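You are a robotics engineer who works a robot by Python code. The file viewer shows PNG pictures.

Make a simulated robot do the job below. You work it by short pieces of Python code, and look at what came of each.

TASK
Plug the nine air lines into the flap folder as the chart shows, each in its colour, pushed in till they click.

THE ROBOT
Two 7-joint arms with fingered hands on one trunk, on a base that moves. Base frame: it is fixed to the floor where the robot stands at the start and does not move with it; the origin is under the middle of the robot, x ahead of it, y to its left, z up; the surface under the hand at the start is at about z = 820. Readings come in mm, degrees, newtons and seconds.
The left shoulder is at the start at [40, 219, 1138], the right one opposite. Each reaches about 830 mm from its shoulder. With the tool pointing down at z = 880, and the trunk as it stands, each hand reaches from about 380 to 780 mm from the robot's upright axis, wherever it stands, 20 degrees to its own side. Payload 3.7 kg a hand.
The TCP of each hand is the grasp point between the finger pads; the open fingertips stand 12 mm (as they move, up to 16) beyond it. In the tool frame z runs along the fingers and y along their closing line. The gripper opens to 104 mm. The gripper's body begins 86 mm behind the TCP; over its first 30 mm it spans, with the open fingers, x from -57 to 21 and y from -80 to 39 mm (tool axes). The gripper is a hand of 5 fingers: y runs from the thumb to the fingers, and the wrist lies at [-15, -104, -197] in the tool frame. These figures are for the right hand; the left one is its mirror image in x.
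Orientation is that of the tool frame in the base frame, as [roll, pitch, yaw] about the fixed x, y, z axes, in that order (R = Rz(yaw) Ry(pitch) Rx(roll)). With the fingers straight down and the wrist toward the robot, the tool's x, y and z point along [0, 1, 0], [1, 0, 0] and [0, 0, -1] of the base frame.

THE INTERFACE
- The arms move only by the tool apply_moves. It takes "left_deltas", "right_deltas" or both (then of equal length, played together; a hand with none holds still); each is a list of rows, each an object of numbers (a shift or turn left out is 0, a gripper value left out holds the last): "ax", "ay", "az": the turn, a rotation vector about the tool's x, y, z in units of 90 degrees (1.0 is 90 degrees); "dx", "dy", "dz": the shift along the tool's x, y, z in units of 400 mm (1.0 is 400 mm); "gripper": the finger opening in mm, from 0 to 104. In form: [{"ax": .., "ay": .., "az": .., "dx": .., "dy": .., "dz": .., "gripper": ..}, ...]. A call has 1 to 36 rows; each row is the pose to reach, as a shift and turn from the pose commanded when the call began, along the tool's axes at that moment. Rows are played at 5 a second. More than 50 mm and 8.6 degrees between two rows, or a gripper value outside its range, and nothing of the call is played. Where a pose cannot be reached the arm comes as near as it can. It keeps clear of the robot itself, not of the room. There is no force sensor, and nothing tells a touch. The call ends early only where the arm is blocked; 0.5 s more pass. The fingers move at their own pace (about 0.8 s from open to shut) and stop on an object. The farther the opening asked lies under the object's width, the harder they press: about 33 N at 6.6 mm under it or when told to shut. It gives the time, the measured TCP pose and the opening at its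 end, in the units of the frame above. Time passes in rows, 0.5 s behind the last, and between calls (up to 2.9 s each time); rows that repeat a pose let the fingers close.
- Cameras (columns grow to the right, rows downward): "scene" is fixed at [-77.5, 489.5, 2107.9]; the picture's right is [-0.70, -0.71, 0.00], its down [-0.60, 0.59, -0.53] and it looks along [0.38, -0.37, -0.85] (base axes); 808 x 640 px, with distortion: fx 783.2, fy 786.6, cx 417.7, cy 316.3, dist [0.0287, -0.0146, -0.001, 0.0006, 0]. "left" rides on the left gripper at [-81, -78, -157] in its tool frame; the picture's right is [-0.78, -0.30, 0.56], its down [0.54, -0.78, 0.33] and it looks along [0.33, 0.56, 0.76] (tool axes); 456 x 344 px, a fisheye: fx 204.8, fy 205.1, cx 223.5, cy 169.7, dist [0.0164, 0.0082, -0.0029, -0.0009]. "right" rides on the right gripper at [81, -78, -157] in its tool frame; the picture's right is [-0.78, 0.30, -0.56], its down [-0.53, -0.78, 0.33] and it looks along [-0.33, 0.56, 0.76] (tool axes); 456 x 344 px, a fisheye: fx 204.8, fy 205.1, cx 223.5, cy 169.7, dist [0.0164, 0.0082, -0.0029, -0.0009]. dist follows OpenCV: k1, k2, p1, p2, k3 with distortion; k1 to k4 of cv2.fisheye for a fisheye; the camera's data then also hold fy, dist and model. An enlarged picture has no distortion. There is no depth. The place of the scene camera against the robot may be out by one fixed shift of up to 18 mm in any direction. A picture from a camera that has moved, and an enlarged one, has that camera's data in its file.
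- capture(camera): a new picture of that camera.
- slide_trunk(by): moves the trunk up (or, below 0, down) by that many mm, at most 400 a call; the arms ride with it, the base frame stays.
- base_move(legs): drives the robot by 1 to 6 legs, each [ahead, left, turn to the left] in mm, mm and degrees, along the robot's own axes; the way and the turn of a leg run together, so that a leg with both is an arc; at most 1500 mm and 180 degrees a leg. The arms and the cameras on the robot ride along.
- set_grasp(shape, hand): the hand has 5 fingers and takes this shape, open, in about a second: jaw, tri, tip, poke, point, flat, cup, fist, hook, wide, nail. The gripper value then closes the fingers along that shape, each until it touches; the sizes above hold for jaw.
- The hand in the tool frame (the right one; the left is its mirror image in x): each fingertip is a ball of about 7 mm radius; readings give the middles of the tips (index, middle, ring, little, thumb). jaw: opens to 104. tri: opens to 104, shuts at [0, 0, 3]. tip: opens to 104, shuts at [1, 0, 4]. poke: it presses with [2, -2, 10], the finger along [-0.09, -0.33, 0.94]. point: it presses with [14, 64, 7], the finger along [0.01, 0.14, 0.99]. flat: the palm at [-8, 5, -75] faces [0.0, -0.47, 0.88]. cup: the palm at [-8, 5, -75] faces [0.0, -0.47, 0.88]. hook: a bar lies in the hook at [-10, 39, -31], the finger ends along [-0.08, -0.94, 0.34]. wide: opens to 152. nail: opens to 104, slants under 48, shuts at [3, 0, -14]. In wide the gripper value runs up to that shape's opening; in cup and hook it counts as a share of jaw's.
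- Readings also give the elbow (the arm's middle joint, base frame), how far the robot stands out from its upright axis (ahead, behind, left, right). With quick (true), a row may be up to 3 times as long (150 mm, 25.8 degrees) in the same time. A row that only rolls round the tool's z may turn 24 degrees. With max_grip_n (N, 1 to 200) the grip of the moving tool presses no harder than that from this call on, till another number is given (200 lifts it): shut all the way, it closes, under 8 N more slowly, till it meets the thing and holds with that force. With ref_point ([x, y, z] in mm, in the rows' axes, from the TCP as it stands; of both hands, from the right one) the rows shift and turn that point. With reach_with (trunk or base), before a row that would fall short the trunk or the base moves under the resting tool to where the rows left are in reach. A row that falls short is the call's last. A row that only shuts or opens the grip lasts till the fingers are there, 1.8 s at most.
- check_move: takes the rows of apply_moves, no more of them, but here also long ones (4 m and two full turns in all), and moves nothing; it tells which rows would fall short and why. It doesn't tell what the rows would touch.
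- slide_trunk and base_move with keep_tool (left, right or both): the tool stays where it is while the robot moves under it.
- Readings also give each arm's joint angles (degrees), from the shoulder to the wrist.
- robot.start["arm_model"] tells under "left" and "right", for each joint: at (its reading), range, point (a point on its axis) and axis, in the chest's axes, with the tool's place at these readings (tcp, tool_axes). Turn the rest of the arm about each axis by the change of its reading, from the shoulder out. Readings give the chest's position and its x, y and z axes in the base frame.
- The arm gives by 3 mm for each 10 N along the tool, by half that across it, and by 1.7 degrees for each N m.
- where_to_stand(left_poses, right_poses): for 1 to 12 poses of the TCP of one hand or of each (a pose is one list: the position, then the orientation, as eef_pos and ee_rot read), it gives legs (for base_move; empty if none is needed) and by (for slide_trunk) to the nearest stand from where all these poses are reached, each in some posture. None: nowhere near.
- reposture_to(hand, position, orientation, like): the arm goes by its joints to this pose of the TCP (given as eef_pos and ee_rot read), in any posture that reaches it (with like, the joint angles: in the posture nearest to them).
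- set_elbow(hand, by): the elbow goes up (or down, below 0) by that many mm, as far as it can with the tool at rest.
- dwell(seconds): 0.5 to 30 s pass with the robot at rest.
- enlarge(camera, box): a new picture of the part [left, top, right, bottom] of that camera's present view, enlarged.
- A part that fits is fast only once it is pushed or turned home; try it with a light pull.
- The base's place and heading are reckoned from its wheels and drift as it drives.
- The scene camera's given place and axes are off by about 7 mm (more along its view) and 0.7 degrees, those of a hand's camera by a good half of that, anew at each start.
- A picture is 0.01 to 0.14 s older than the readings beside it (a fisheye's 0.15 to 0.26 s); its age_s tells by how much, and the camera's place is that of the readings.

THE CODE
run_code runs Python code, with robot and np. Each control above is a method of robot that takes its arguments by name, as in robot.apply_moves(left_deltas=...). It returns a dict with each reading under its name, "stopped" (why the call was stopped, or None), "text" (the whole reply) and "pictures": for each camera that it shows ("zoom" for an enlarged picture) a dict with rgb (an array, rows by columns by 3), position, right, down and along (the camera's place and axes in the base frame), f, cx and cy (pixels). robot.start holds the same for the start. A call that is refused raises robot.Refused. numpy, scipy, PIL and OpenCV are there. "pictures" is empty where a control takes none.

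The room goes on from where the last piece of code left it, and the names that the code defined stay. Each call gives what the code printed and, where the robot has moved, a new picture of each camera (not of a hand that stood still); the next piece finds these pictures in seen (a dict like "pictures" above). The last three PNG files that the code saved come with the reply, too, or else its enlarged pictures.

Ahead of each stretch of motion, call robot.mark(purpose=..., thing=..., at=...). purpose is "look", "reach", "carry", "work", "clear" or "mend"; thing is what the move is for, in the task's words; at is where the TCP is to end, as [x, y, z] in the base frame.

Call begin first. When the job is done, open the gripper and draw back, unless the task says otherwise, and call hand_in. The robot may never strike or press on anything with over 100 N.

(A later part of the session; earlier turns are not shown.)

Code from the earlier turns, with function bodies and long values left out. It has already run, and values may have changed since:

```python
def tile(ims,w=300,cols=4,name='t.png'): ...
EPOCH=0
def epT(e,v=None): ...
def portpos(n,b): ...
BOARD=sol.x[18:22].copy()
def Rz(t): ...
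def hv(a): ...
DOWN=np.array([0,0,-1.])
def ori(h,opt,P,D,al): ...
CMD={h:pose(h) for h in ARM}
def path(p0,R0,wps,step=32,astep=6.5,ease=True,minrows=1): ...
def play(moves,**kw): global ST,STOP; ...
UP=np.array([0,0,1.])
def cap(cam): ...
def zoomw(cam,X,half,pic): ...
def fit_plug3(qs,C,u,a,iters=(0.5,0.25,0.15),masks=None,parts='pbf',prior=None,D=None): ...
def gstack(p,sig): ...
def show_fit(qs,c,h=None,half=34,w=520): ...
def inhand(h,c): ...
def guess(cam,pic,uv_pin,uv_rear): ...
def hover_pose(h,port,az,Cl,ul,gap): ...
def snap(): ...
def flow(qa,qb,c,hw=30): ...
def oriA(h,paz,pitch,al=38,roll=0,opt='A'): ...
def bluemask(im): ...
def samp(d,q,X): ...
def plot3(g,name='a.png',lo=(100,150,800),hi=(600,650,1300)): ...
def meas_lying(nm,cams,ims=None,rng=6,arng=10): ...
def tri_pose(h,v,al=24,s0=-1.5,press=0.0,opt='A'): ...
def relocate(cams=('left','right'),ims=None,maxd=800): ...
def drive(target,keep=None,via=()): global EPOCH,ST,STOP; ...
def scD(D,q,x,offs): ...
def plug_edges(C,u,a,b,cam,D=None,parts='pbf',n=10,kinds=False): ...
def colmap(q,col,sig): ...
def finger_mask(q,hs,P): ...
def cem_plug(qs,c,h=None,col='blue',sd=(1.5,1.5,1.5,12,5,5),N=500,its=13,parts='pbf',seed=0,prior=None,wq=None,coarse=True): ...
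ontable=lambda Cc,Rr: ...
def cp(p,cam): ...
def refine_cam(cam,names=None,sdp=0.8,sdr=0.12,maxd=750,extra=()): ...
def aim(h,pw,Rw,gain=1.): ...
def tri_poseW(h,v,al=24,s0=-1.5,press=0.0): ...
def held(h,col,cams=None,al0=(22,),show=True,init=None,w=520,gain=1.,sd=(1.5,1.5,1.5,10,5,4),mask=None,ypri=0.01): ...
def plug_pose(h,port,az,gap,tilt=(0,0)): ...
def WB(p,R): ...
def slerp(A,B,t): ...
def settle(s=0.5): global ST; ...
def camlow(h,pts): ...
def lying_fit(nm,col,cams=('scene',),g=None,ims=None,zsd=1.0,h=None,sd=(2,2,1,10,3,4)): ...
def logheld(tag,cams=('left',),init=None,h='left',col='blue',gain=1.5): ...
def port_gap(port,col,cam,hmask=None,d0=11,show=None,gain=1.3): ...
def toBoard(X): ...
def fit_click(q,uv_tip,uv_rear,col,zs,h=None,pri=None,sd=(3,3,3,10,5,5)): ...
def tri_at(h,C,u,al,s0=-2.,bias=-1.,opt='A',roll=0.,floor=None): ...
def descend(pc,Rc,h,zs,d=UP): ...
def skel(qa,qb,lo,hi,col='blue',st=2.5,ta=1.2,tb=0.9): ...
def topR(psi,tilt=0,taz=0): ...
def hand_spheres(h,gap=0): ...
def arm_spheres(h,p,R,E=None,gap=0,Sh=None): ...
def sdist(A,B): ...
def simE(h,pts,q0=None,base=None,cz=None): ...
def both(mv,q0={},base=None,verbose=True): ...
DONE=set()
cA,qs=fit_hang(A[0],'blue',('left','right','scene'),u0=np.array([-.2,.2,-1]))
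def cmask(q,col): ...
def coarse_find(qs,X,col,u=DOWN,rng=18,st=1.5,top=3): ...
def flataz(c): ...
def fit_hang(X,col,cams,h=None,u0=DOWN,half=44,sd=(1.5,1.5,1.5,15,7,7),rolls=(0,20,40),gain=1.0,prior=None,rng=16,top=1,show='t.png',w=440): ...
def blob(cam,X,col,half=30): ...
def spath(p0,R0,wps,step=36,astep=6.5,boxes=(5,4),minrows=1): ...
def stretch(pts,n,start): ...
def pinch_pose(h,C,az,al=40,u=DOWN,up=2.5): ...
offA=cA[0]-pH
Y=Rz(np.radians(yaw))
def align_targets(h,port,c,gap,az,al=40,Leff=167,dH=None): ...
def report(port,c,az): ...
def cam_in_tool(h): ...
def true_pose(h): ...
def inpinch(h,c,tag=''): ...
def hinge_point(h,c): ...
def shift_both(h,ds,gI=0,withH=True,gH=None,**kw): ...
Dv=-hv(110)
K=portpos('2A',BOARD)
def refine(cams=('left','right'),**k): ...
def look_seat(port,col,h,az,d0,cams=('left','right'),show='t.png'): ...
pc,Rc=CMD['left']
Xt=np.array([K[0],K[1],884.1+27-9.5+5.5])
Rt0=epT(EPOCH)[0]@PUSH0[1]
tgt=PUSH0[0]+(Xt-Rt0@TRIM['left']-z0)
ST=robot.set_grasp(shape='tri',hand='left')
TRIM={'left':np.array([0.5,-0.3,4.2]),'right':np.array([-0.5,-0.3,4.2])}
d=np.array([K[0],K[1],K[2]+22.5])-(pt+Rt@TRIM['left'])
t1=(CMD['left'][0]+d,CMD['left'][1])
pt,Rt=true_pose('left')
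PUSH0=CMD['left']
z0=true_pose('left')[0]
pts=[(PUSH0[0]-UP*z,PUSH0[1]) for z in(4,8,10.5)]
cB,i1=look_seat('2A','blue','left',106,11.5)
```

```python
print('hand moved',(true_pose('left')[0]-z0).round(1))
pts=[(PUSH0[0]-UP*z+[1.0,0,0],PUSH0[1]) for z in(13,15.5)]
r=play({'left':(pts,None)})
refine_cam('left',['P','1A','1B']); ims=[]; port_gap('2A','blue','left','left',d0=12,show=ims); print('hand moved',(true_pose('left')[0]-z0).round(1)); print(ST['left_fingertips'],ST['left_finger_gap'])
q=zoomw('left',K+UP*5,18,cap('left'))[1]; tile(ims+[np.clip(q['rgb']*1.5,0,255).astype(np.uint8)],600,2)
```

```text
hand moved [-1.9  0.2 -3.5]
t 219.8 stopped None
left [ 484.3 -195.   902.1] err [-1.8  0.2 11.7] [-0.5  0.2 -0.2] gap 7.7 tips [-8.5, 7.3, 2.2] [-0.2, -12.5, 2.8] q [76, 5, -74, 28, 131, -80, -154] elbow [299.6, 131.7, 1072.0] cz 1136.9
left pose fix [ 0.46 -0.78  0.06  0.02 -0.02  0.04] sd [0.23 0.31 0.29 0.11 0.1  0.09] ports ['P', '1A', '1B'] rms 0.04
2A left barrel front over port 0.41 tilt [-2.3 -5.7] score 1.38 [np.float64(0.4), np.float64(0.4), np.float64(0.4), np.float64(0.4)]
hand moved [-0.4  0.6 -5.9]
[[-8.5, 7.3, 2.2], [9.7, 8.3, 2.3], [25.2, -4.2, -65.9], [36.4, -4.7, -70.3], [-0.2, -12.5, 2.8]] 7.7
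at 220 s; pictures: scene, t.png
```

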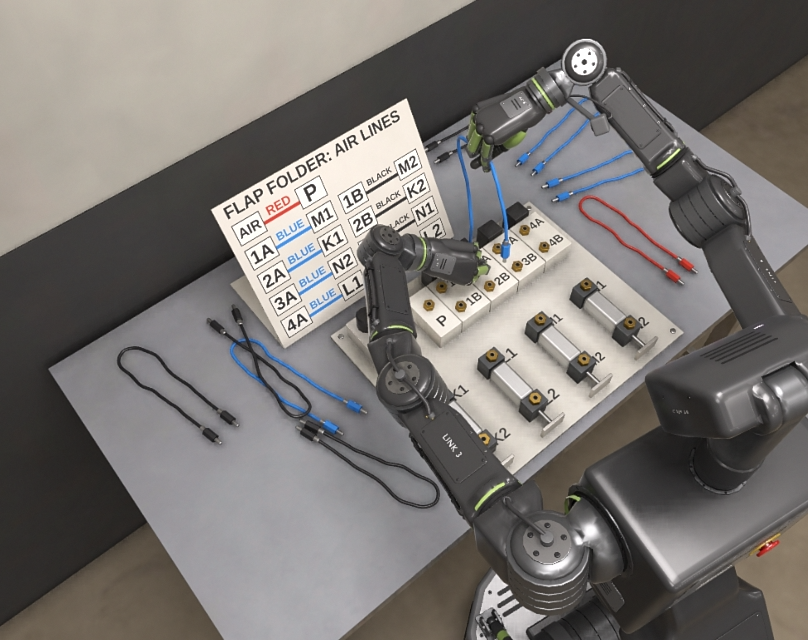

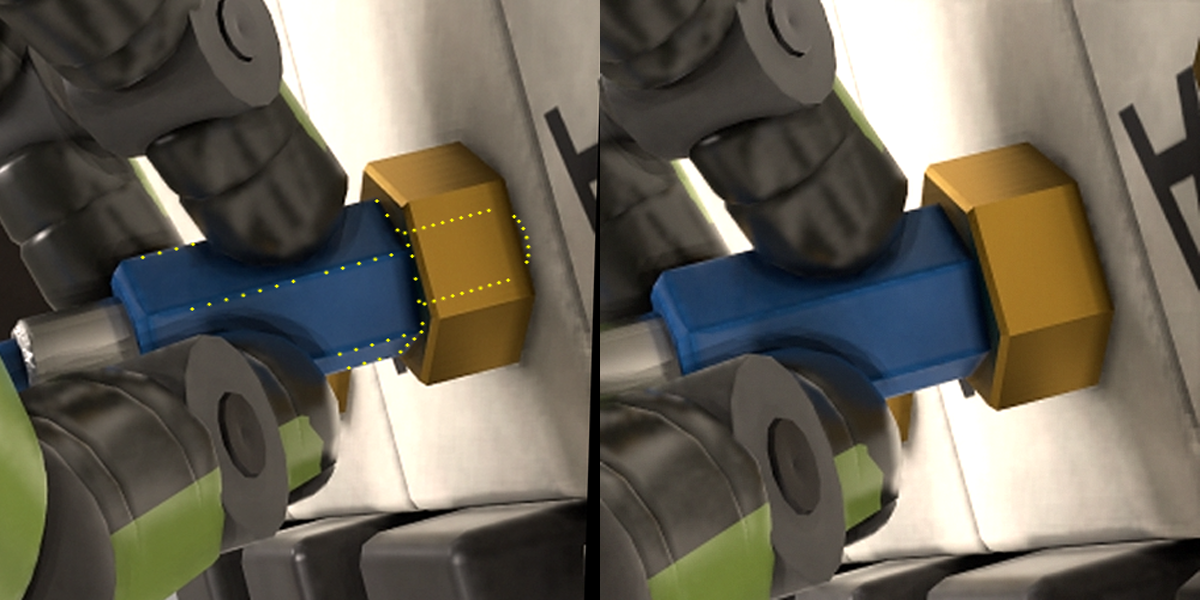

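```python
pts=[(PUSH0[0]-UP*z+[0.5,0,0],PUSH0[1]) for z in(10,6,2.5)]
robot.mark(purpose='work',thing='light pull on the blue plug in 2A',at=pts[-1][0].tolist())
r=play({'left':(pts,None)})
refine_cam('left',['P','1A','1B']); ims=[]; port_gap('2A','blue','left','left',d0=13,show=ims); print('hand moved',(true_pose('left')[0]-z0).round(1)); print(ST['left_fingertips'],ST['left_finger_gap'])
r=play({'left':([(PUSH0[0]-UP*4,PUSH0[1])]*3,[20,34,40])}); settle(0.5)
DONE.add('2A'); cB,i1=look_seat('2A','blue','left',106,13.5,show=None); port_gap('2A','blue','left','left',d0=13,show=ims); tile(ims+i1,500,2)
```

```text
t 220.6 stopped None
left [ 482.9 -192.7  899.9] err [-2.7  2.5 -3.5] [ 0.4  0.3 -0.3] gap 8.7 tips [-5.1, 8.0, 2.7] [2.2, -10.2, 1.1] q [76, 6, -74, 30, 130, -80, -152] elbow [300.0, 132.7, 1069.6] cz 1138.5
left pose fix [ 0.21 -1.34 -0.2  -0.01 -0.02  0.02] sd [0.23 0.32 0.3  0.11 0.1  0.09] ports ['P', '1A', '1B'] rms 0.04
2A left barrel front over port 0.10 tilt [-2.  -1.9] score 1.49 [np.float64(0.1), np.float64(0.1), np.float64(0.1), np.float64(0.1)]
hand moved [-0.1  2.3 -7. ]
[[-5.1, 8.0, 2.7], [10.5, 10.1, 3.3], [25.2, -4.2, -65.9], [36.4, -4.7, -70.3], [2.2, -10.2, 1.1]] 8.7
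t 222.5 stopped None
left [ 483.4 -196.3  902.3] err [-1.7 -1.1  0.4] [-0.   0.1 -0.1] gap 39.7 tips [-9.1, 26.6, 4.5] [0.6, -27.5, 3.0] q [76, 7, -74, 32, 130, -79, -152] elbow [296.9, 139.7, 1069.6] cz 1138.6
left pose fix [-0.68 -1.81  0.51  0.02 -0.01  0.01] sd [0.21 0.29 0.29 0.08 0.1  0.06] ports ['P', '1A', '1B', '2B'] rms 0.03
right pose fix [ 1.09  1.1  -0.   -0.11 -0.08  0.07] sd [0.35 0.3  0.24 0.05 0.05 0.02] ports ['AIR', 'K1', 'K2', '2B', 'L1', 'L2', '3A', '3B', 'M1', '4B'] rms 0.07
score 1.078 C [ 482.5 -200.   897.2] u [-0.024  0.025 -0.999] flat az 5 tip [ 481.8 -199.3  870.2] coarse 0.00
score 1.077 C [ 482.5 -200.   897.2] u [-0.024  0.025 -0.999] flat az 5 tip [ 481.8 -199.3  870.2] coarse 0.00
2A tip: forward -0.13 sideways -0.06 height -13.86 | lean forward -1.8 sideways -0.9
2A left barrel front over port 0.21 tilt [-1.8 -0.2] score 1.67 [np.float64(0.2), np.float64(0.2), np.float64(0.1), np.float64(0.1)]
at 223 s; pictures: scene, left, t.png
```

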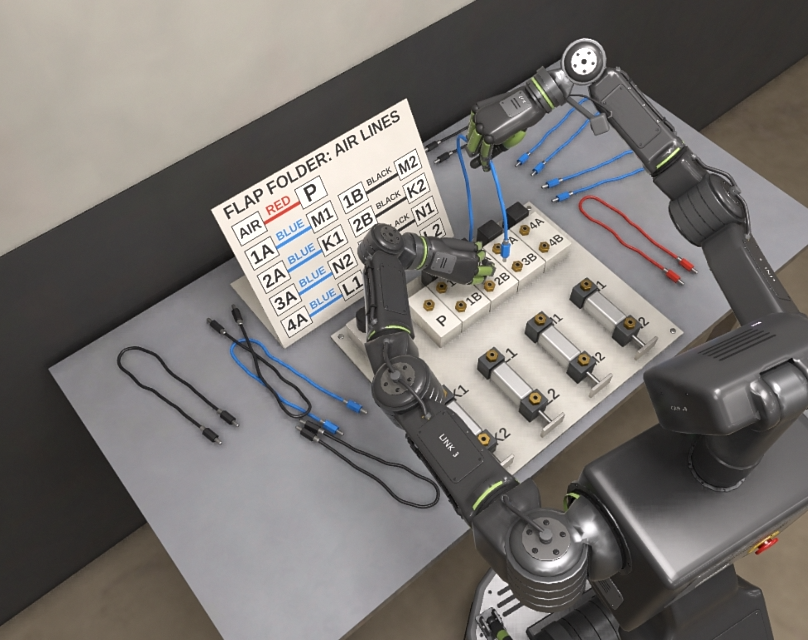

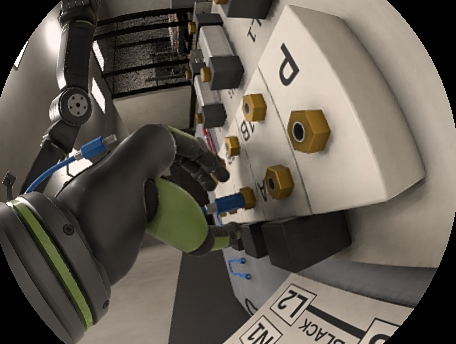

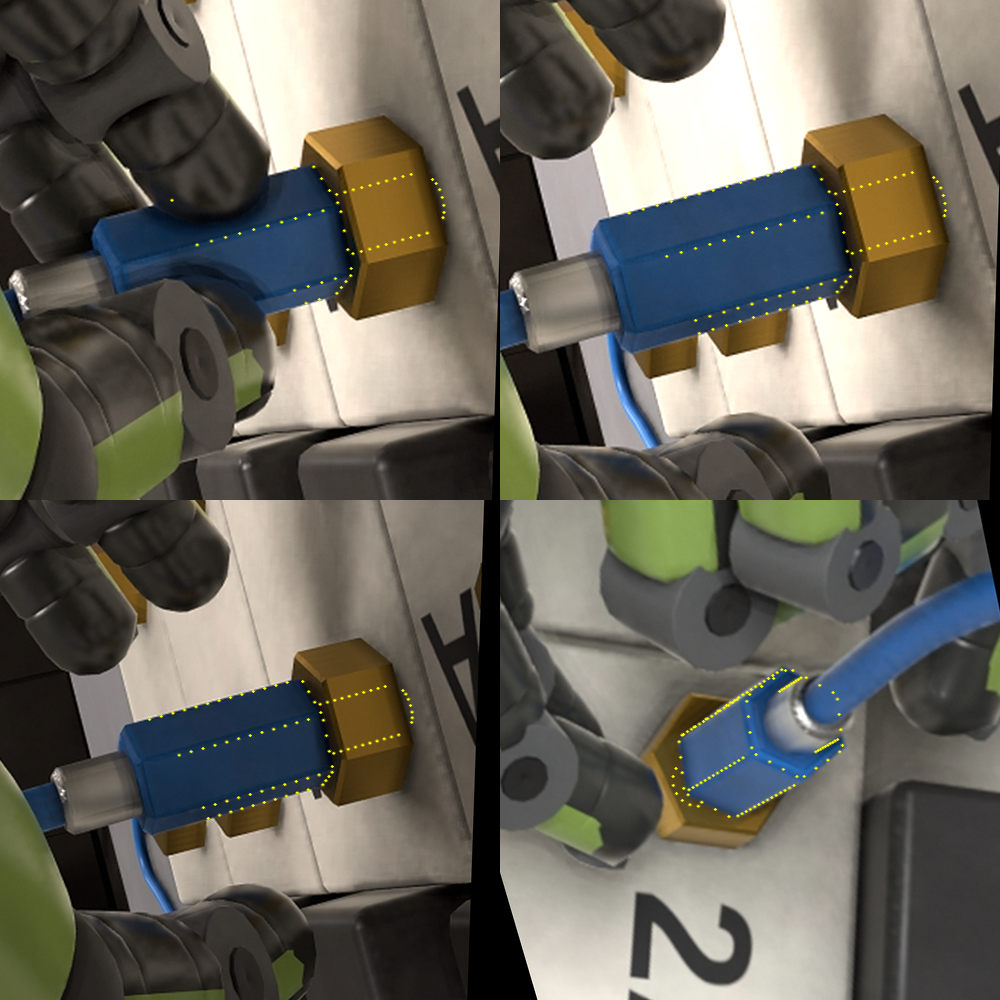

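```python
pH,RH=true_pose('right'); cA,qs,_=fit_hang(pH+Y@offA,'blue',('right','scene','left'),u0=Y@cA[1],rng=16)
offA2=cA[0]-pH; print(offA2,np.degrees(np.arctan2(offA2[1],offA2[0])), 'psi',np.degrees(np.arctan2(RH[1,1],RH[0,1])))
```

```text
score 1.206 C [ 400.6 -190.3 1020. ] u [-0.16   0.14  -0.977] flat az 13 tip [ 396.3 -186.5  993.6] coarse 0.90
score 1.206 C [ 400.6 -190.3 1020. ] u [-0.161  0.139 -0.977] flat az 14 tip [ 396.2 -186.5  993.6] coarse 0.90
[ -86.24083215    9.20039528 -127.52731899] 173.91056981100317 psi 74.74151722851916
at 223 s; pictures: t.png
```

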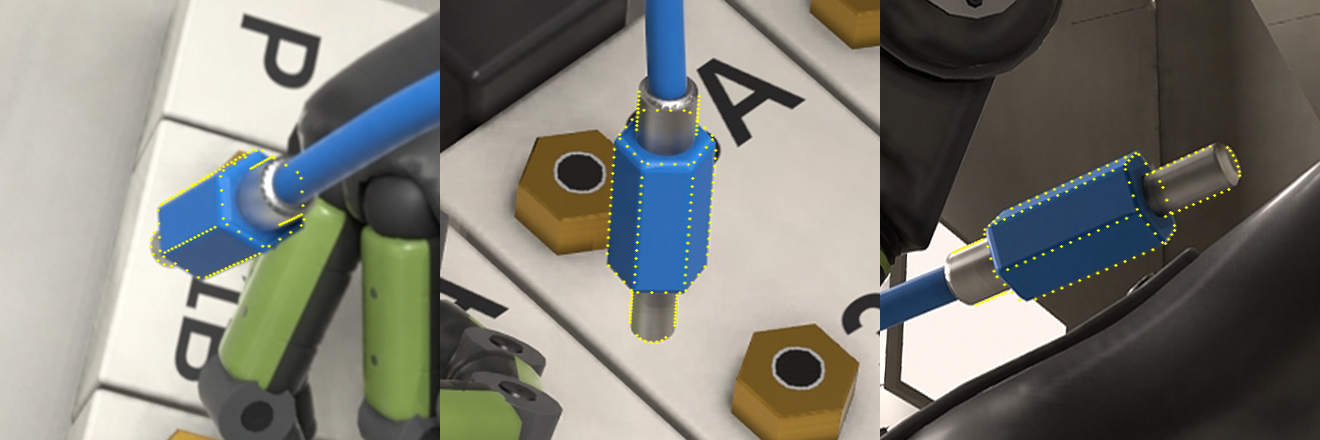

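```python
def grip_pose(h,port,az,al=40,height=26):
    R=ori(h,'A',DOWN,-hv(az),al); return portpos(port,BOARD)+UP*height-R@TRIM[h],R
yaw=-45; Y=Rz(np.radians(yaw)); K=portpos('K1',BOARD); uA=Y@cA[1]; Ct=K+UP*12-27*uA
pH2=Ct-Y@offA2; RH2=Y@RH; tH=aim('right',pH2,RH2); print(pH2)
p0,R0=CMD['right']; mid=(p0+(tH[0]-p0)*[0.65,0.65,0.35],slerp(R0,tH[1],0.65))
ptsH=[CMD['right']]*3+spath(p0,R0,[mid,tH],step=30)
pI,RI=grip_pose('left','K1',115); pre=pI-50*RI[:,2]; pc,Rc=CMD['left']
ptsI=path(pc,Rc,[(pc-45*Rc[:,2]+UP*8,Rc),WB(np.array([400,-10,985.]),slerp(Rc,RI,0.7)),aim('left',pre,RI)],step=28)
q=both({'left':ptsI,'right':ptsH}); both({'left':path(*ptsI[-1],[aim('left',pI-UP*20,RI)]),'right':[(tH[0]+[0,26,-25],tH[1])]*5},q)
n=max(len(ptsI),len(ptsH)); off=RH.T@offA2
for i in range(n):
    a=ptsI[min(i,len(ptsI)-1)]; b=ptsH[min(i,len(ptsH)-1)]; Xa=b[0]+b[1]@off
    print(i,Xa.round(),round(sdist(arm_spheres('left',*a,None,40),np.array([np.r_[Xa+UP*t,7] for t in(-22,0,30,60)]))[0]),camlow('left',[a])[0].round() if 0 else (a[0]+a[1]@[-105,-85,-165]).round())
```

```text
[ 386.91389353  -39.38685816 1050.02053919]
left 15 rows; min margin 20 end 28 jump 10 q [64, 75, -71, 115, 136, -58, -136] elbow [ 166.  470. 1100.]
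right 18 rows; min margin 28 end 32 jump 15 q [81, 18, -68, 112, 43, -74, 44] elbow [ 157. -376. 1097.]
  arms gap 115 at row 1 spheres [21, 0] end 127
left 4 rows; min margin 29 end 33 jump 3 q [59, 66, -73, 109, 131, -54, -138] elbow [ 194.  443. 1069.]
right 5 rows; min margin 33 end 33 jump 5 q [80, 15, -73, 111, 38, -73, 48] elbow [ 165. -359. 1089.]
  arms gap 86 at row 3 spheres [17, 5] end 86
0 [ 401. -190. 1021.] 42 [510.  23. 938.]
1 [ 401. -190. 1021.] 40 [505.  40. 957.]
2 [ 401. -190. 1021.] 48 [495.  61. 971.]
3 [ 400. -188. 1021.] 58 [483.  84. 981.]
4 [ 398. -183. 1021.] 68 [470. 107. 990.]
5 [ 394. -173. 1020.] 74 [457. 129. 998.]
6 [ 387. -157. 1019.] 76 [ 442.  152. 1004.]
7 [ 379. -134. 1015.] 74 [ 426.  175. 1008.]
8 [ 370. -108. 1009.] 67 [ 409.  197. 1010.]
9 [ 361.  -80. 1000.] 59 [ 391.  218. 1009.]
10 [353. -52. 989.] 50 [ 372.  236. 1003.]
11 [345. -26. 976.] 43 [352. 253. 994.]
12 [340.  -6. 960.] 43 [333. 269. 982.]
13 [336.   9. 946.] 43 [319. 278. 974.]
14 [334.  19. 935.] 42 [312. 283. 969.]
15 [333.  25. 928.] 38 [312. 283. 969.]
16 [332.  28. 924.] 36 [312. 283. 969.]
17 [332.  29. 923.] 35 [312. 283. 969.]
at 223 s; pictures: none, as the robot has not moved
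```

```python
robot.mark(purpose='carry',thing='blue air line to K1',at=ptsH[-1][0].tolist())
r=play({'left':(ptsI,42),'right':(ptsH,None)}); settle(1.0); refine()
cA,qs,_=fit_hang(Ct,'blue',('left','right','scene'),h='left',u0=uA,rng=14); report('K1',cA,115); print(blob('left',Ct,'blue'),blob('right',Ct,'blue'))
```

```text
t 227.7 stopped None
left [317.3  70.5 944.1] err [-0.6 -1.1  1.2] [-0.4  0.2 -0.2] gap 41.9 tips [-9.6, 27.7, 4.3] [0.3, -28.3, 2.7] q [68, 75, -75, 115, 138, -59, -136] elbow [167.7, 471.6, 1099.4] cz 1133.7
right [ 386.5  -40.8 1050.4] err [-0.7 -1.9 -0.1] [-0.1  0.  -0. ] gap 0.0 tips [5.1, -13.4, -3.8] [-5.1, 7.0, -4.6] q [88, 20, -75, 113, 46, -70, 50] elbow [156.4, -390.6, 1128.0] cz 1133.7
left pose fix [ 0.68 -0.28 -0.5   0.04  0.03  0.05] sd [0.42 0.26 0.41 0.1  0.05 0.08] ports ['AIR', 'K1', 'K2'] rms 0.03
right pose fix [ 1.1  -0.44 -0.15 -0.11 -0.06 -0.05] sd [0.36 0.25 0.35 0.04 0.07 0.03] ports ['AIR', 'P', '1A', '1B', '2B', 'L1', '3A', '3B', '4A'] rms 0.04
score 1.031 C [330.4  23.3 921.5] u [-0.041  0.185 -0.982] flat az 21 tip [329.3  28.3 895. ] coarse 0.77
score 1.031 C [330.4  23.3 921.5] u [-0.04   0.185 -0.982] flat az 21 tip [329.3  28.3 895. ] coarse 0.77
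K1 tip: forward 3.80 sideways -4.84 height 10.85 | lean forward -10.6 sideways 2.4
(array([-3.2,  0.4]), 0.216) (array([-1.8,  7.2]), 0.214)
at 229 s; pictures: scene, right, left, t.png
```

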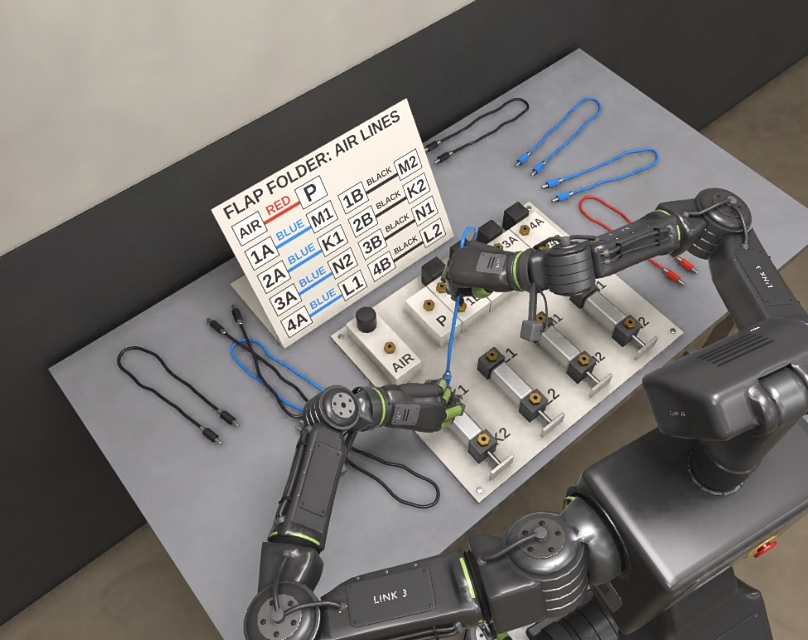

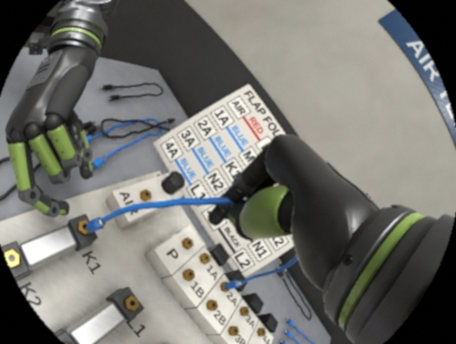

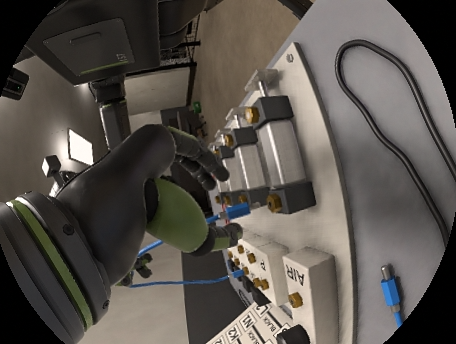

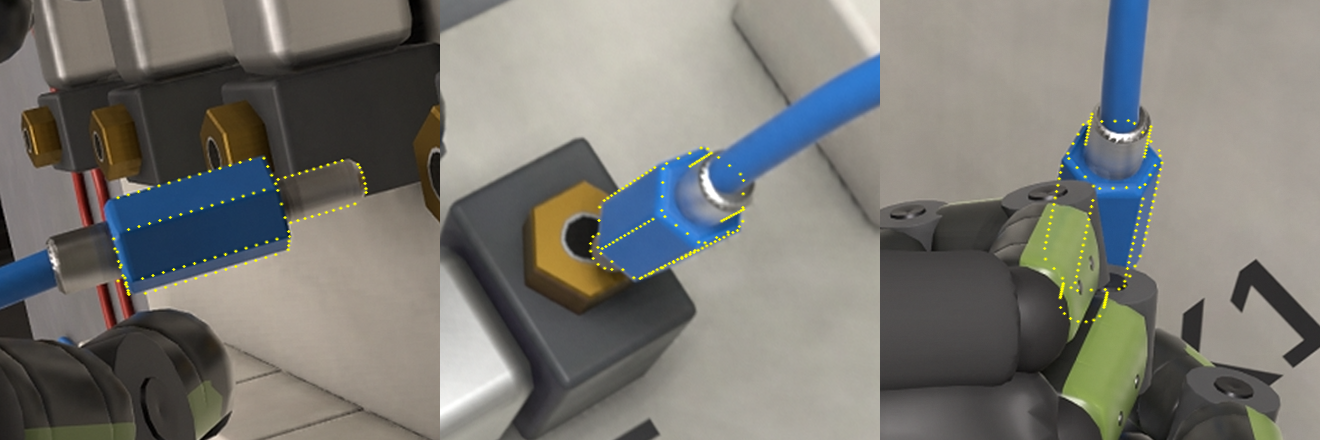

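```python
settle(0.5); refine(); c2,qs,_=fit_hang(cA[0],'blue',('left','right'),h='left',u0=cA[1],rng=0,show=None); e2=report('K1',c2,115); e1=cA[0]+27*cA[1]-K
print(e1,e2)
def lower_in(H,e,u,extra=9,shift=6,nlat=8):
    """holder's rows: centre the pin over the hole, lower it in, stand it up"""
    Re,_=epT(EPOCH); p0,R0=CMD[H]; lat=-np.r_[e[:2],0]; w=np.convolve(np.ones(4),np.ones(4)); w=np.cumsum(w)/w.sum()
    ds=[lat*t-UP*max(e[2]-3,0)*t for t in w]; uh=np.r_[u[:2],0]; s=uh/0.19*shift
    ds+=[lat-UP*(e[2]+z)+s*f for z,f in((-1,0),(1.5,0),(4,0.1),(6.5,0.5),(extra,1))]
    return [(p0+Re.T@d,R0) for d in ds]
e=(e1+e2)/2
if np.linalg.norm(e1-e2)<1.5:
    ptsH=lower_in('right',e,c2[1]); tI=aim('left',*grip_pose('left','K1',113,40,26)); pI_=path(*CMD['left'],[tI],step=14)
    ptsI=[CMD['left']]*(len(ptsH)+2-len(pI_))+pI_
    robot.mark(purpose='carry',thing='blue plug into K1',at=ptsH[-1][0].tolist())
    r=play({'left':(ptsI,list(np.linspace(42,34,len(ptsI)))),'right':(ptsH,None)}); settle(0.5); refine()
    cA,qs,_=fit_hang(K+UP*21,'blue',('left','right'),h='left',rng=6,w=600); report('K1',cA,113); inpinch('left',cA)
```

```text
left pose fix [ 0.68 -0.27 -0.59  0.04  0.03  0.06] sd [0.42 0.26 0.41 0.11 0.05 0.08] ports ['AIR', 'K1', 'K2'] rms 0.03
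score 1.263 C [330.1  23.5 921.5] u [-0.038  0.181 -0.983] flat az 20 tip [329.1  28.4 895. ] coarse 0.00
score 1.263 C [330.1  23.5 921.5] u [-0.038  0.182 -0.983] flat az 20 tip [329.1  28.4 895. ] coarse 0.00
K1 tip: forward 3.65 sideways -4.99 height 10.90 | lean forward -10.3 sideways 2.4
[-2.78547271 -5.49022784 10.85117827] [-2.98433102 -5.41901612 10.90330097]
t 233.2 stopped None
left [330.2  37.3 910.3] err [-2.  -0.7  0.7] [ 0.1 -0.2 -0.2] gap 34.3 tips [-8.5, 23.8, 4.3] [0.3, -25.0, 2.3] q [69, 67, -80, 111, 135, -56, -138] elbow [197.7, 443.3, 1084.9] cz 1133.1
right [ 388.5  -29.5 1030.9] err [-0.4 -1.8  0.2] [-0.1  0.  -0. ] gap 0.0 tips [4.6, -12.4, -3.3] [-5.1, 7.0, -4.6] q [86, 19, -77, 112, 43, -69, 51] elbow [158.7, -378.0, 1115.2] cz 1133.1
left pose fix [ 0.07 -1.04 -0.14 -0.01  0.04  0.02] sd [0.47 0.2  0.36 0.11 0.05 0.09] ports ['AIR', 'K2'] rms 0.02
right pose fix [ 1.05 -0.61  0.27 -0.03 -0.03 -0.01] sd [0.33 0.22 0.33 0.03 0.07 0.03] ports ['AIR', 'P', '1A', '1B', '2B', 'L1', '3A', '3B', '4A'] rms 0.03
score 0.824 C [323.1  34.6 904.6] u [-0.138 -0.043 -0.99 ] flat az 54 tip [319.4  33.4 877.9] coarse 0.31
score 0.753 C [323.3  33.6 904.2] u [-0.16  -0.263 -0.951] flat az 4 tip [318.9  26.5 878.6] coarse 0.31
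K1 tip: forward -4.59 sideways -11.80 height -6.22 | lean forward -0.8 sideways -8.2
 axis beyond the tips -3.0, sideways 6.0, tips behind the centre 6.2, alpha 39.2 beta 8.5 roll 29
at 234 s; pictures: scene, right, left, t.png
```

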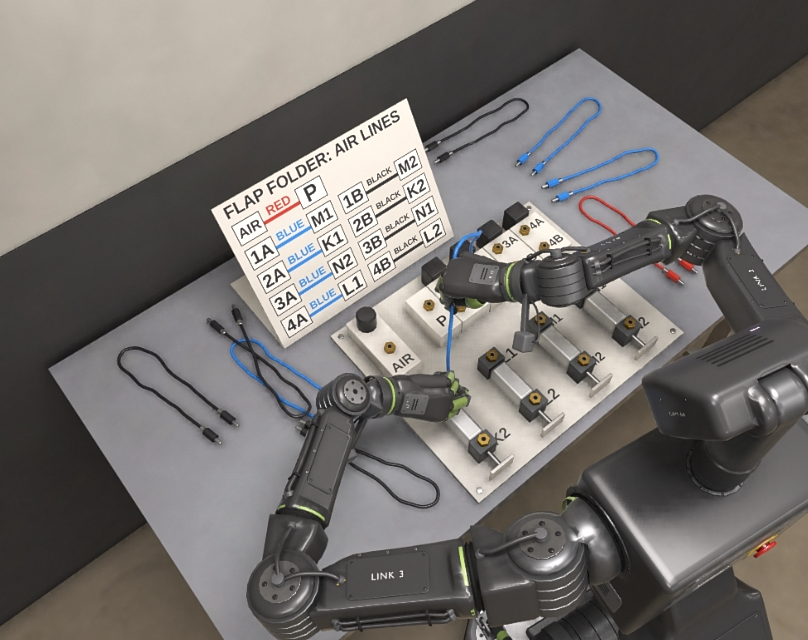

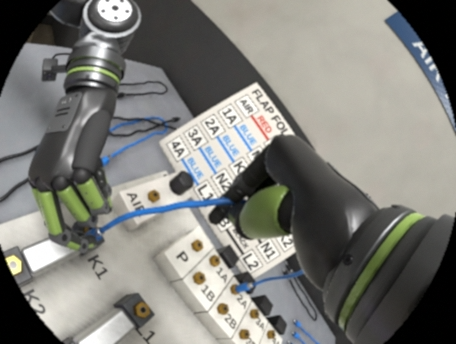

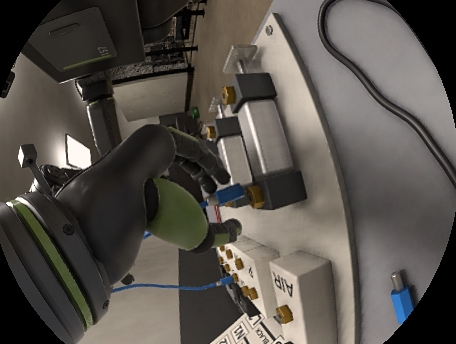

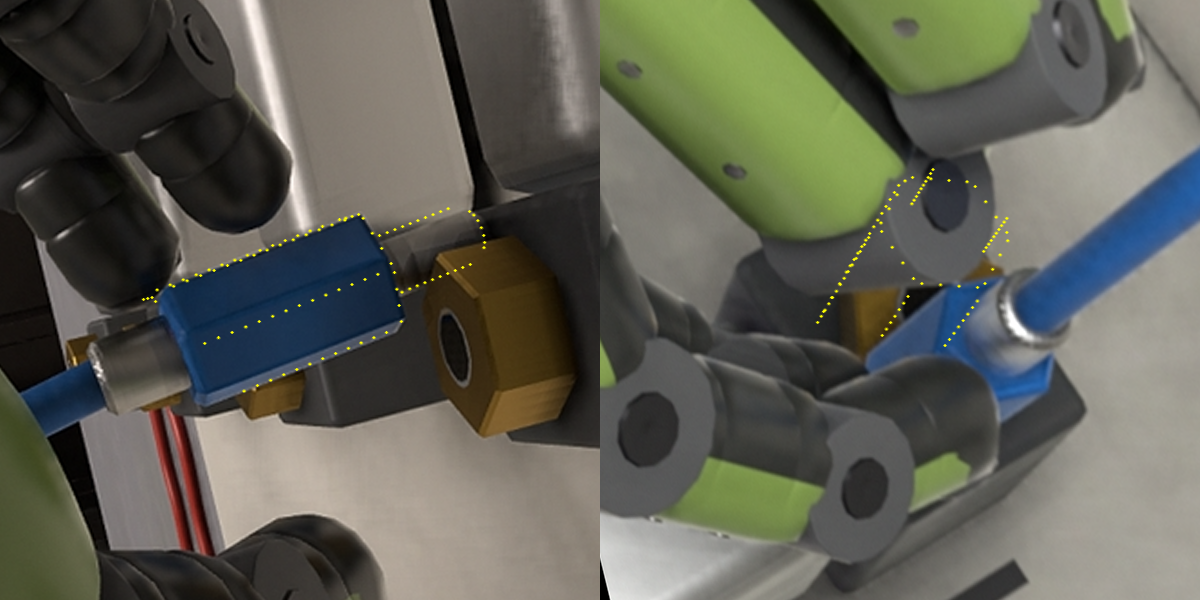

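```python
hover=ptsH[6]; p0,R0=CMD['right']
ptsH2=path(p0,R0,[(p0+UP*10,R0),(hover[0]+UP*1.0,R0)],step=5)
pc,Rc=CMD['left']; ptsI=path(pc,Rc,[(pc-32*Rc[:,2],Rc)],step=12)
robot.mark(purpose='mend',thing='blue plug over K1',at=ptsH2[-1][0].tolist())
r=play({'left':(ptsI,36),'right':(ptsH2,None)}); settle(2.0); refine()
cA,qs,_=fit_hang(K+UP*4-27*c2[1],'blue',('left','right'),h='left',u0=c2[1],rng=10,w=600); report('K1',cA,113)
for i in range(3):
    settle(0.5); print(blob('left',cA[0],'blue'),blob('right',cA[0],'blue'))
```

```text
t 235.1 stopped None
left [323.2  60.2 930.3] err [ 0.8 -0.2  0. ] [-0.2 -0.1 -0.1] gap 35.7 tips [-8.2, 24.8, 4.6] [0.6, -26.3, 2.9] q [70, 72, -78, 113, 137, -59, -138] elbow [179.8, 459.4, 1096.2] cz 1133.1
right [ 388.6  -34.3 1043.2] err [-1.5 -0.9 -0.5] [-0.1  0.  -0. ] gap 0.0 tips [4.6, -12.4, -3.3] [-5.1, 7.0, -4.6] q [87, 19, -76, 112, 45, -70, 50] elbow [160.9, -383.0, 1124.3] cz 1133.1
left pose fix [ 0.54 -1.87 -1.14  0.04  0.06  0.03] sd [0.39 0.25 0.42 0.11 0.05 0.08] ports ['AIR', 'K1', 'K2'] rms 0.05
right pose fix [ 0.39 -1.14 -0.26 -0.07  0.03  0.05] sd [0.33 0.24 0.34 0.04 0.07 0.03] ports ['AIR', 'P', '1A', '1B', '2B', 'L1', '3A', '3B', '4A'] rms 0.03
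score 1.211 C [328.9  24.7 913.7] u [-0.054  0.141 -0.989] flat az 13 tip [327.5  28.5 887. ] coarse 0.89
score 1.211 C [329.   24.7 913.7] u [-0.054  0.141 -0.989] flat az 13 tip [327.5  28.5 887. ] coarse 0.89
K1 tip: forward 3.10 sideways -6.25 height 2.94 | lean forward -8.6 sideways 0.3
(array([-1.2,  0.2]), 0.219) (array([2.2, 3.2]), 0.222)
(array([-1.1,  0.3]), 0.214) (array([2. , 3.7]), 0.228)
(array([-0.7,  0.3]), 0.206) (array([2.5, 3. ]), 0.203)
at 240 s; pictures: scene, right, left, t.png
```

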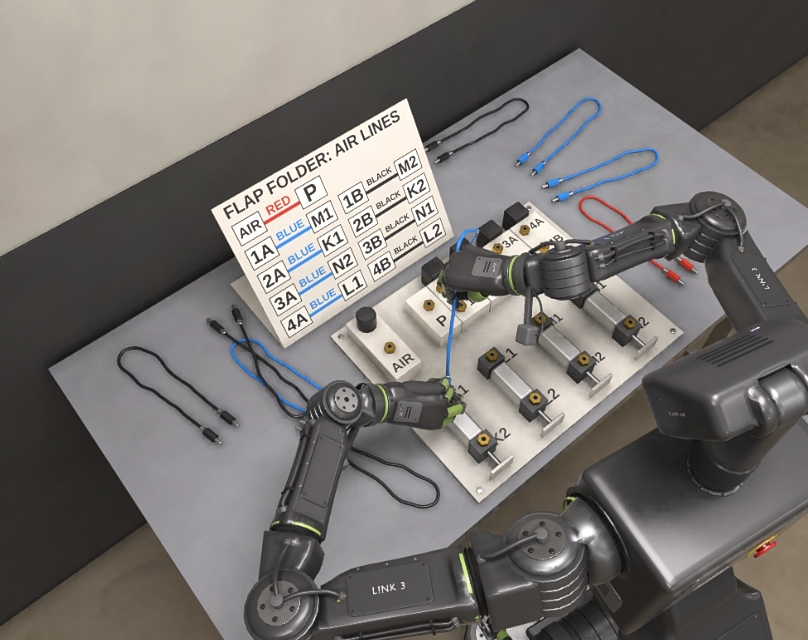

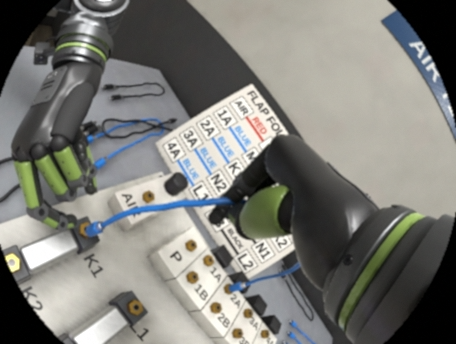

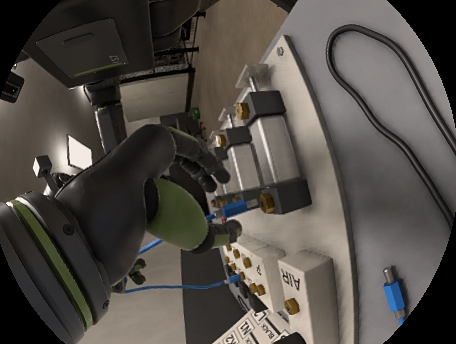

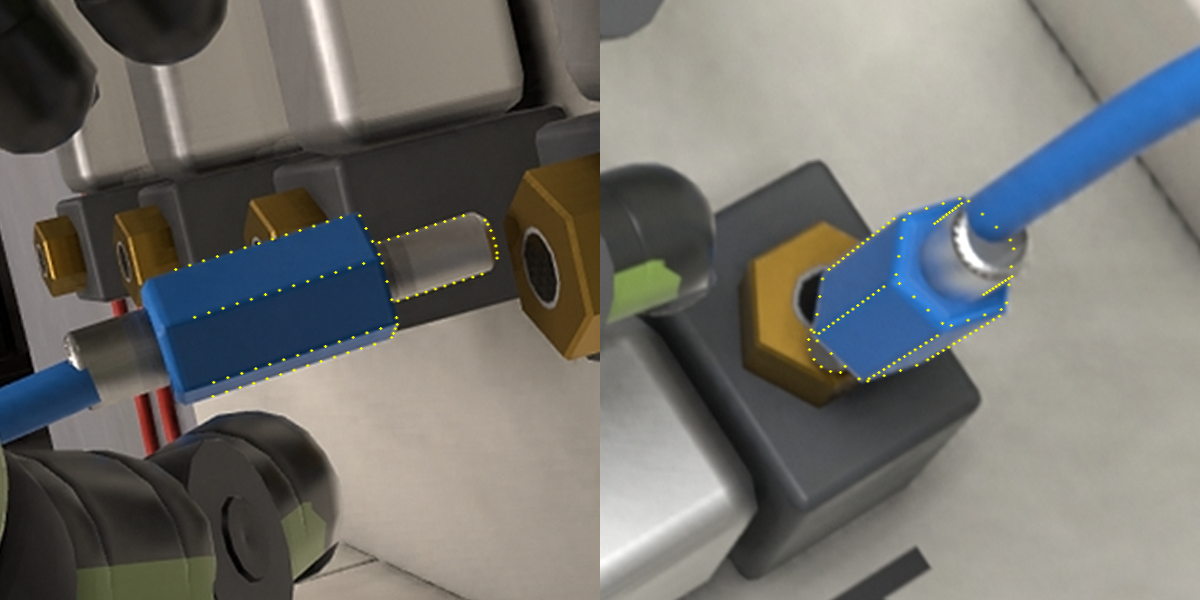

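```python
refine(); cA,qs,_=fit_hang(cA[0],'blue',('left','right'),h='left',u0=cA[1],rng=0,show=None); e=report('K1',cA,113)
Re,_=epT(EPOCH); p0,R0=CMD['right']; w=np.convolve(np.ones(4),np.ones(4)); w=np.cumsum(w)/w.sum()
ptsH=[(p0-Re.T@(e-UP*2.0)*t,R0) for t in w]
robot.mark(purpose='carry',thing='blue plug over K1',at=ptsH[-1][0].tolist())
r=play({'right':(ptsH,None)}); settle(0.5); refine()
cA,qs,_=fit_hang(cA[0]-e+UP*2,'blue',('left','right'),h='left',u0=cA[1],rng=0,w=600); e=report('K1',cA,113)
```

```text
score 1.229 C [329.   25.2 913.9] u [-0.054  0.144 -0.988] flat az 14 tip [327.6  29.  887.2] coarse 0.00
score 1.228 C [329.   25.1 913.9] u [-0.054  0.144 -0.988] flat az 14 tip [327.6  29.  887.2] coarse 0.00
K1 tip: forward 2.67 sideways -5.96 height 3.07 | lean forward -8.8 sideways 0.4
t 241.5 stopped None
right [ 392.5  -30.5 1042.1] err [-2.  -1.9 -0.5] [-0.1  0.  -0. ] gap 0.0 tips [5.1, -14.1, -3.7] [-5.1, 7.0, -4.6] q [87, 18, -76, 111, 44, -70, 50] elbow [157.6, -379.8, 1126.1] cz 1133.1
right pose fix [ 1.59 -0.59 -0.43 -0.1  -0.   -0.03] sd [0.36 0.24 0.34 0.04 0.07 0.03] ports ['AIR', 'P', '1A', '1B', '2B', 'L1', '3A', '3B', '4A'] rms 0.04
score 1.165 C [332.8  29.  912.3] u [-0.056  0.15  -0.987] flat az 12 tip [331.3  33.  885.6] coarse 0.00
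score 1.165 C [332.8  29.  912.3] u [-0.056  0.15  -0.987] flat az 12 tip [331.3  33.1 885.6] coarse 0.00
K1 tip: forward 0.44 sideways -0.98 height 1.52 | lean forward -9.2 sideways 0.4
at 242 s; pictures: scene, right, t.png
```

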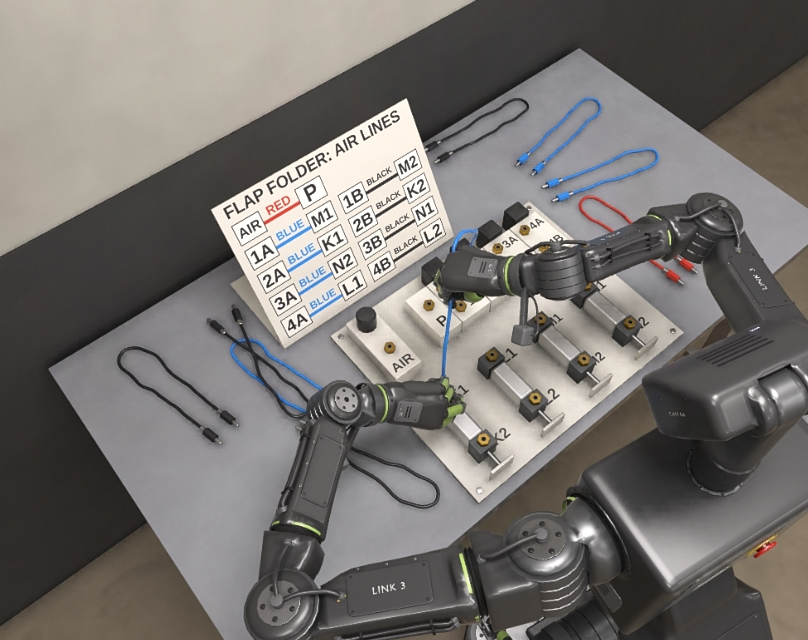

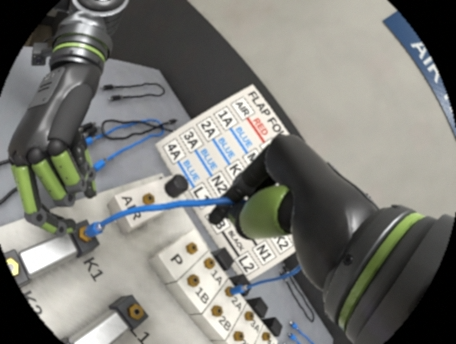

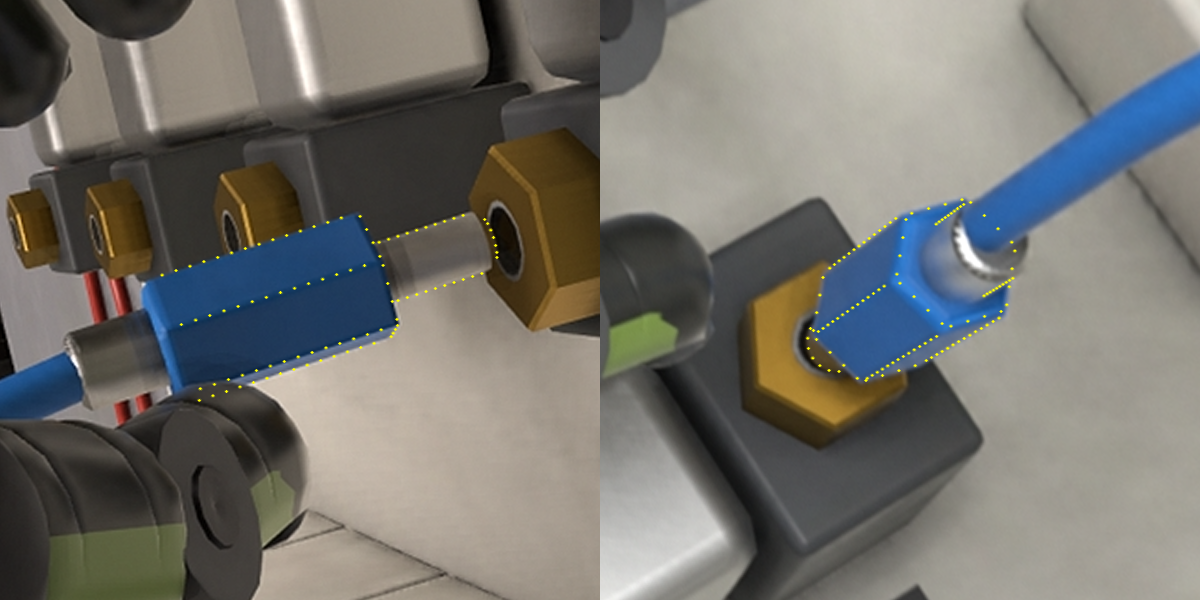

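```python
p0,R0=CMD['right']; lat=-np.r_[e[:2],0]*1.15
ptsH=[(p0+Re.T@(lat*f-UP*z),R0) for f,z in((.3,0),(.7,.2),(1,.6),(1,1.8),(1,3.2),(1,4.5),(1,5.5))]
robot.mark(purpose='carry',thing='blue plug into K1',at=ptsH[-1][0].tolist())
r=play({'right':(ptsH,None)}); settle(0.5); refine()
cA,qs,_=fit_hang(cA[0]-e-UP*3,'blue',('left','right'),h='left',u0=cA[1],rng=4,w=600); e=report('K1',cA,113)
```

```text
t 243.8 stopped None
right [ 394.1  -30.3 1035.3] err [-1.2 -2.6 -1.8] [-0.1  0.  -0. ] gap 0.0 tips [5.1, -14.1, -3.7] [-5.4, 7.6, -4.4] q [87, 18, -76, 111, 44, -69, 50] elbow [164.3, -380.2, 1120.5] cz 1133.1
right pose fix [0.6  0.75 0.59 0.02 0.05 0.  ] sd [0.34 0.23 0.34 0.03 0.07 0.03] ports ['AIR', 'P', '1A', '1B', '2B', 'L1', '3A', '3B', '4A'] rms 0.05
score 1.241 C [323.2  29.  909.4] u [-0.154  0.156 -0.976] flat az 8 tip [319.1  33.2 883.1] coarse 0.32
score 1.241 C [323.   28.9 909.4] u [-0.151  0.151 -0.977] flat az 4 tip [319.   32.9 883. ] coarse 0.32
K1 tip: forward -4.47 sideways -12.19 height -1.06 | lean forward -11.7 sideways -4.6
at 244 s; pictures: scene, right, t.png
```

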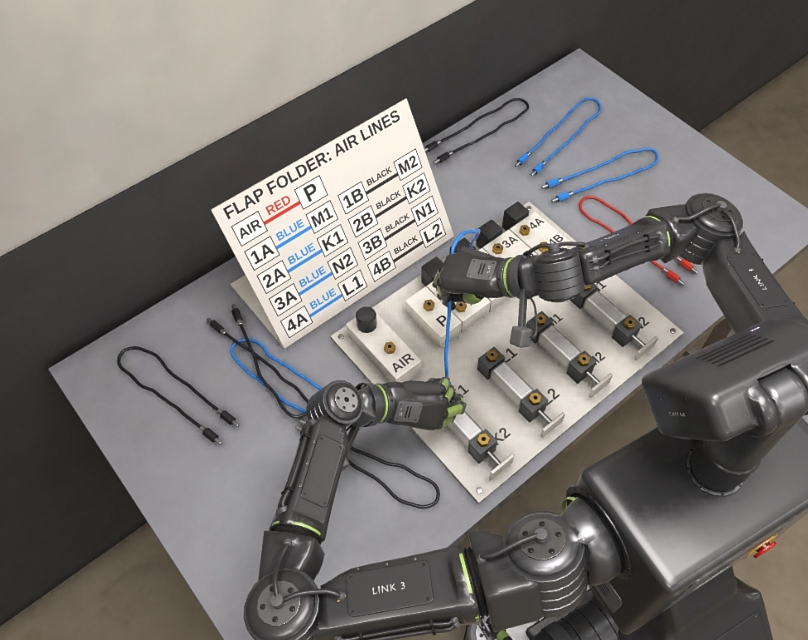

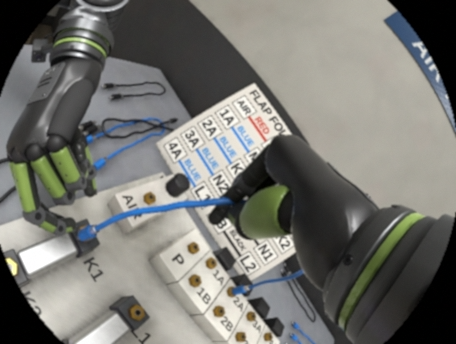

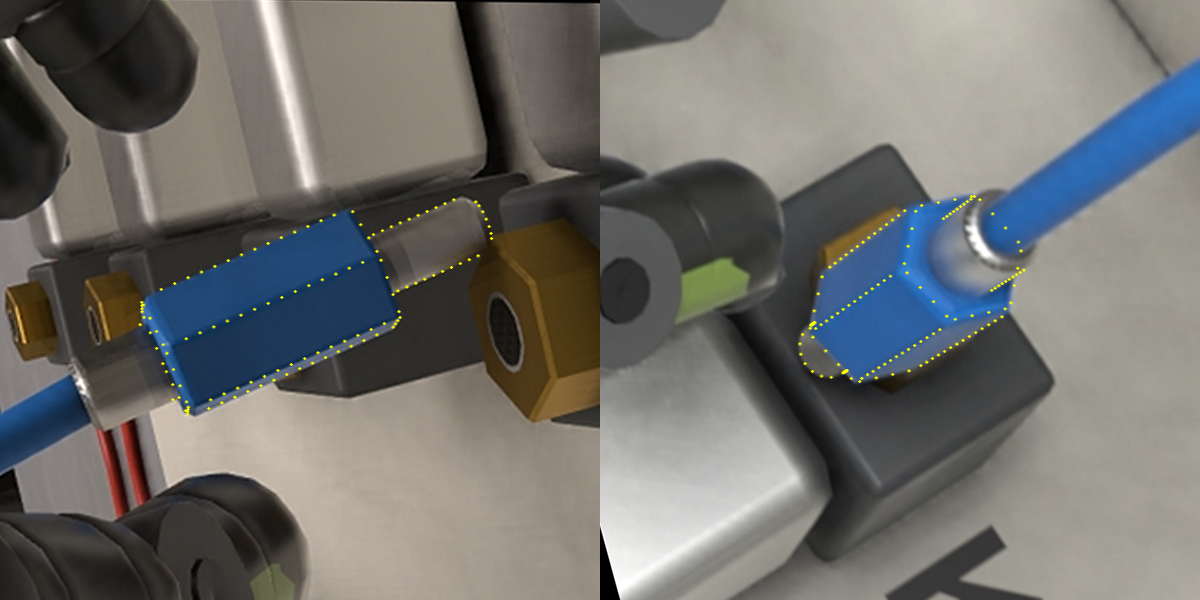

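```python
p0,R0=CMD['right']; ptsH=[(p0+UP*z,R0) for z in(1.5,4,7,10,13,15,16)]
robot.mark(purpose='mend',thing='blue plug for K1 (lift clear)',at=ptsH[-1][0].tolist())
r=play({'right':(ptsH,None)}); ST=robot.set_grasp(shape='tip',hand='left'); settle(1.5); refine()
cA,qs,_=fit_hang(K+UP*12-27*c2[1],'blue',('left','right'),h='left',u0=c2[1],rng=12,w=600); e=report('K1',cA,113)
for i in range(2):
    settle(0.5); print(blob('left',cA[0],'blue'),blob('right',cA[0],'blue'))
```

```text
t 246.1 stopped None
right [ 394.5  -29.6 1051.6] err [-0.8 -1.9 -1.5] [-0.1  0.  -0. ] gap 0.0 tips [4.4, -13.8, -2.8] [-5.0, 6.6, -3.9] q [88, 18, -75, 110, 46, -70, 49] elbow [163.0, -375.7, 1129.0] cz 1133.1
right pose fix [ 0.93 -1.    0.02 -0.04 -0.03  0.01] sd [0.36 0.24 0.34 0.04 0.07 0.03] ports ['AIR', 'P', '1A', '1B', '2B', 'L1', '3A', '3B', '4A'] rms 0.02
score 1.193 C [335.6  31.1 922.1] u [-0.052  0.164 -0.985] flat az 16 tip [334.2  35.6 895.5] coarse 0.93
score 1.193 C [335.6  31.1 922.1] u [-0.052  0.163 -0.985] flat az 15 tip [334.2  35.5 895.5] coarse 0.93
K1 tip: forward -0.76 sideways 2.69 height 11.43 | lean forward -9.8 sideways 0.9
(array([-0.9,  0.3]), 0.206) (array([1.6, 3.8]), 0.203)
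(array([-1.2,  0.3]), 0.215) (array([1.1, 4.2]), 0.212)
at 250 s; pictures: scene, right, left, t.png
```

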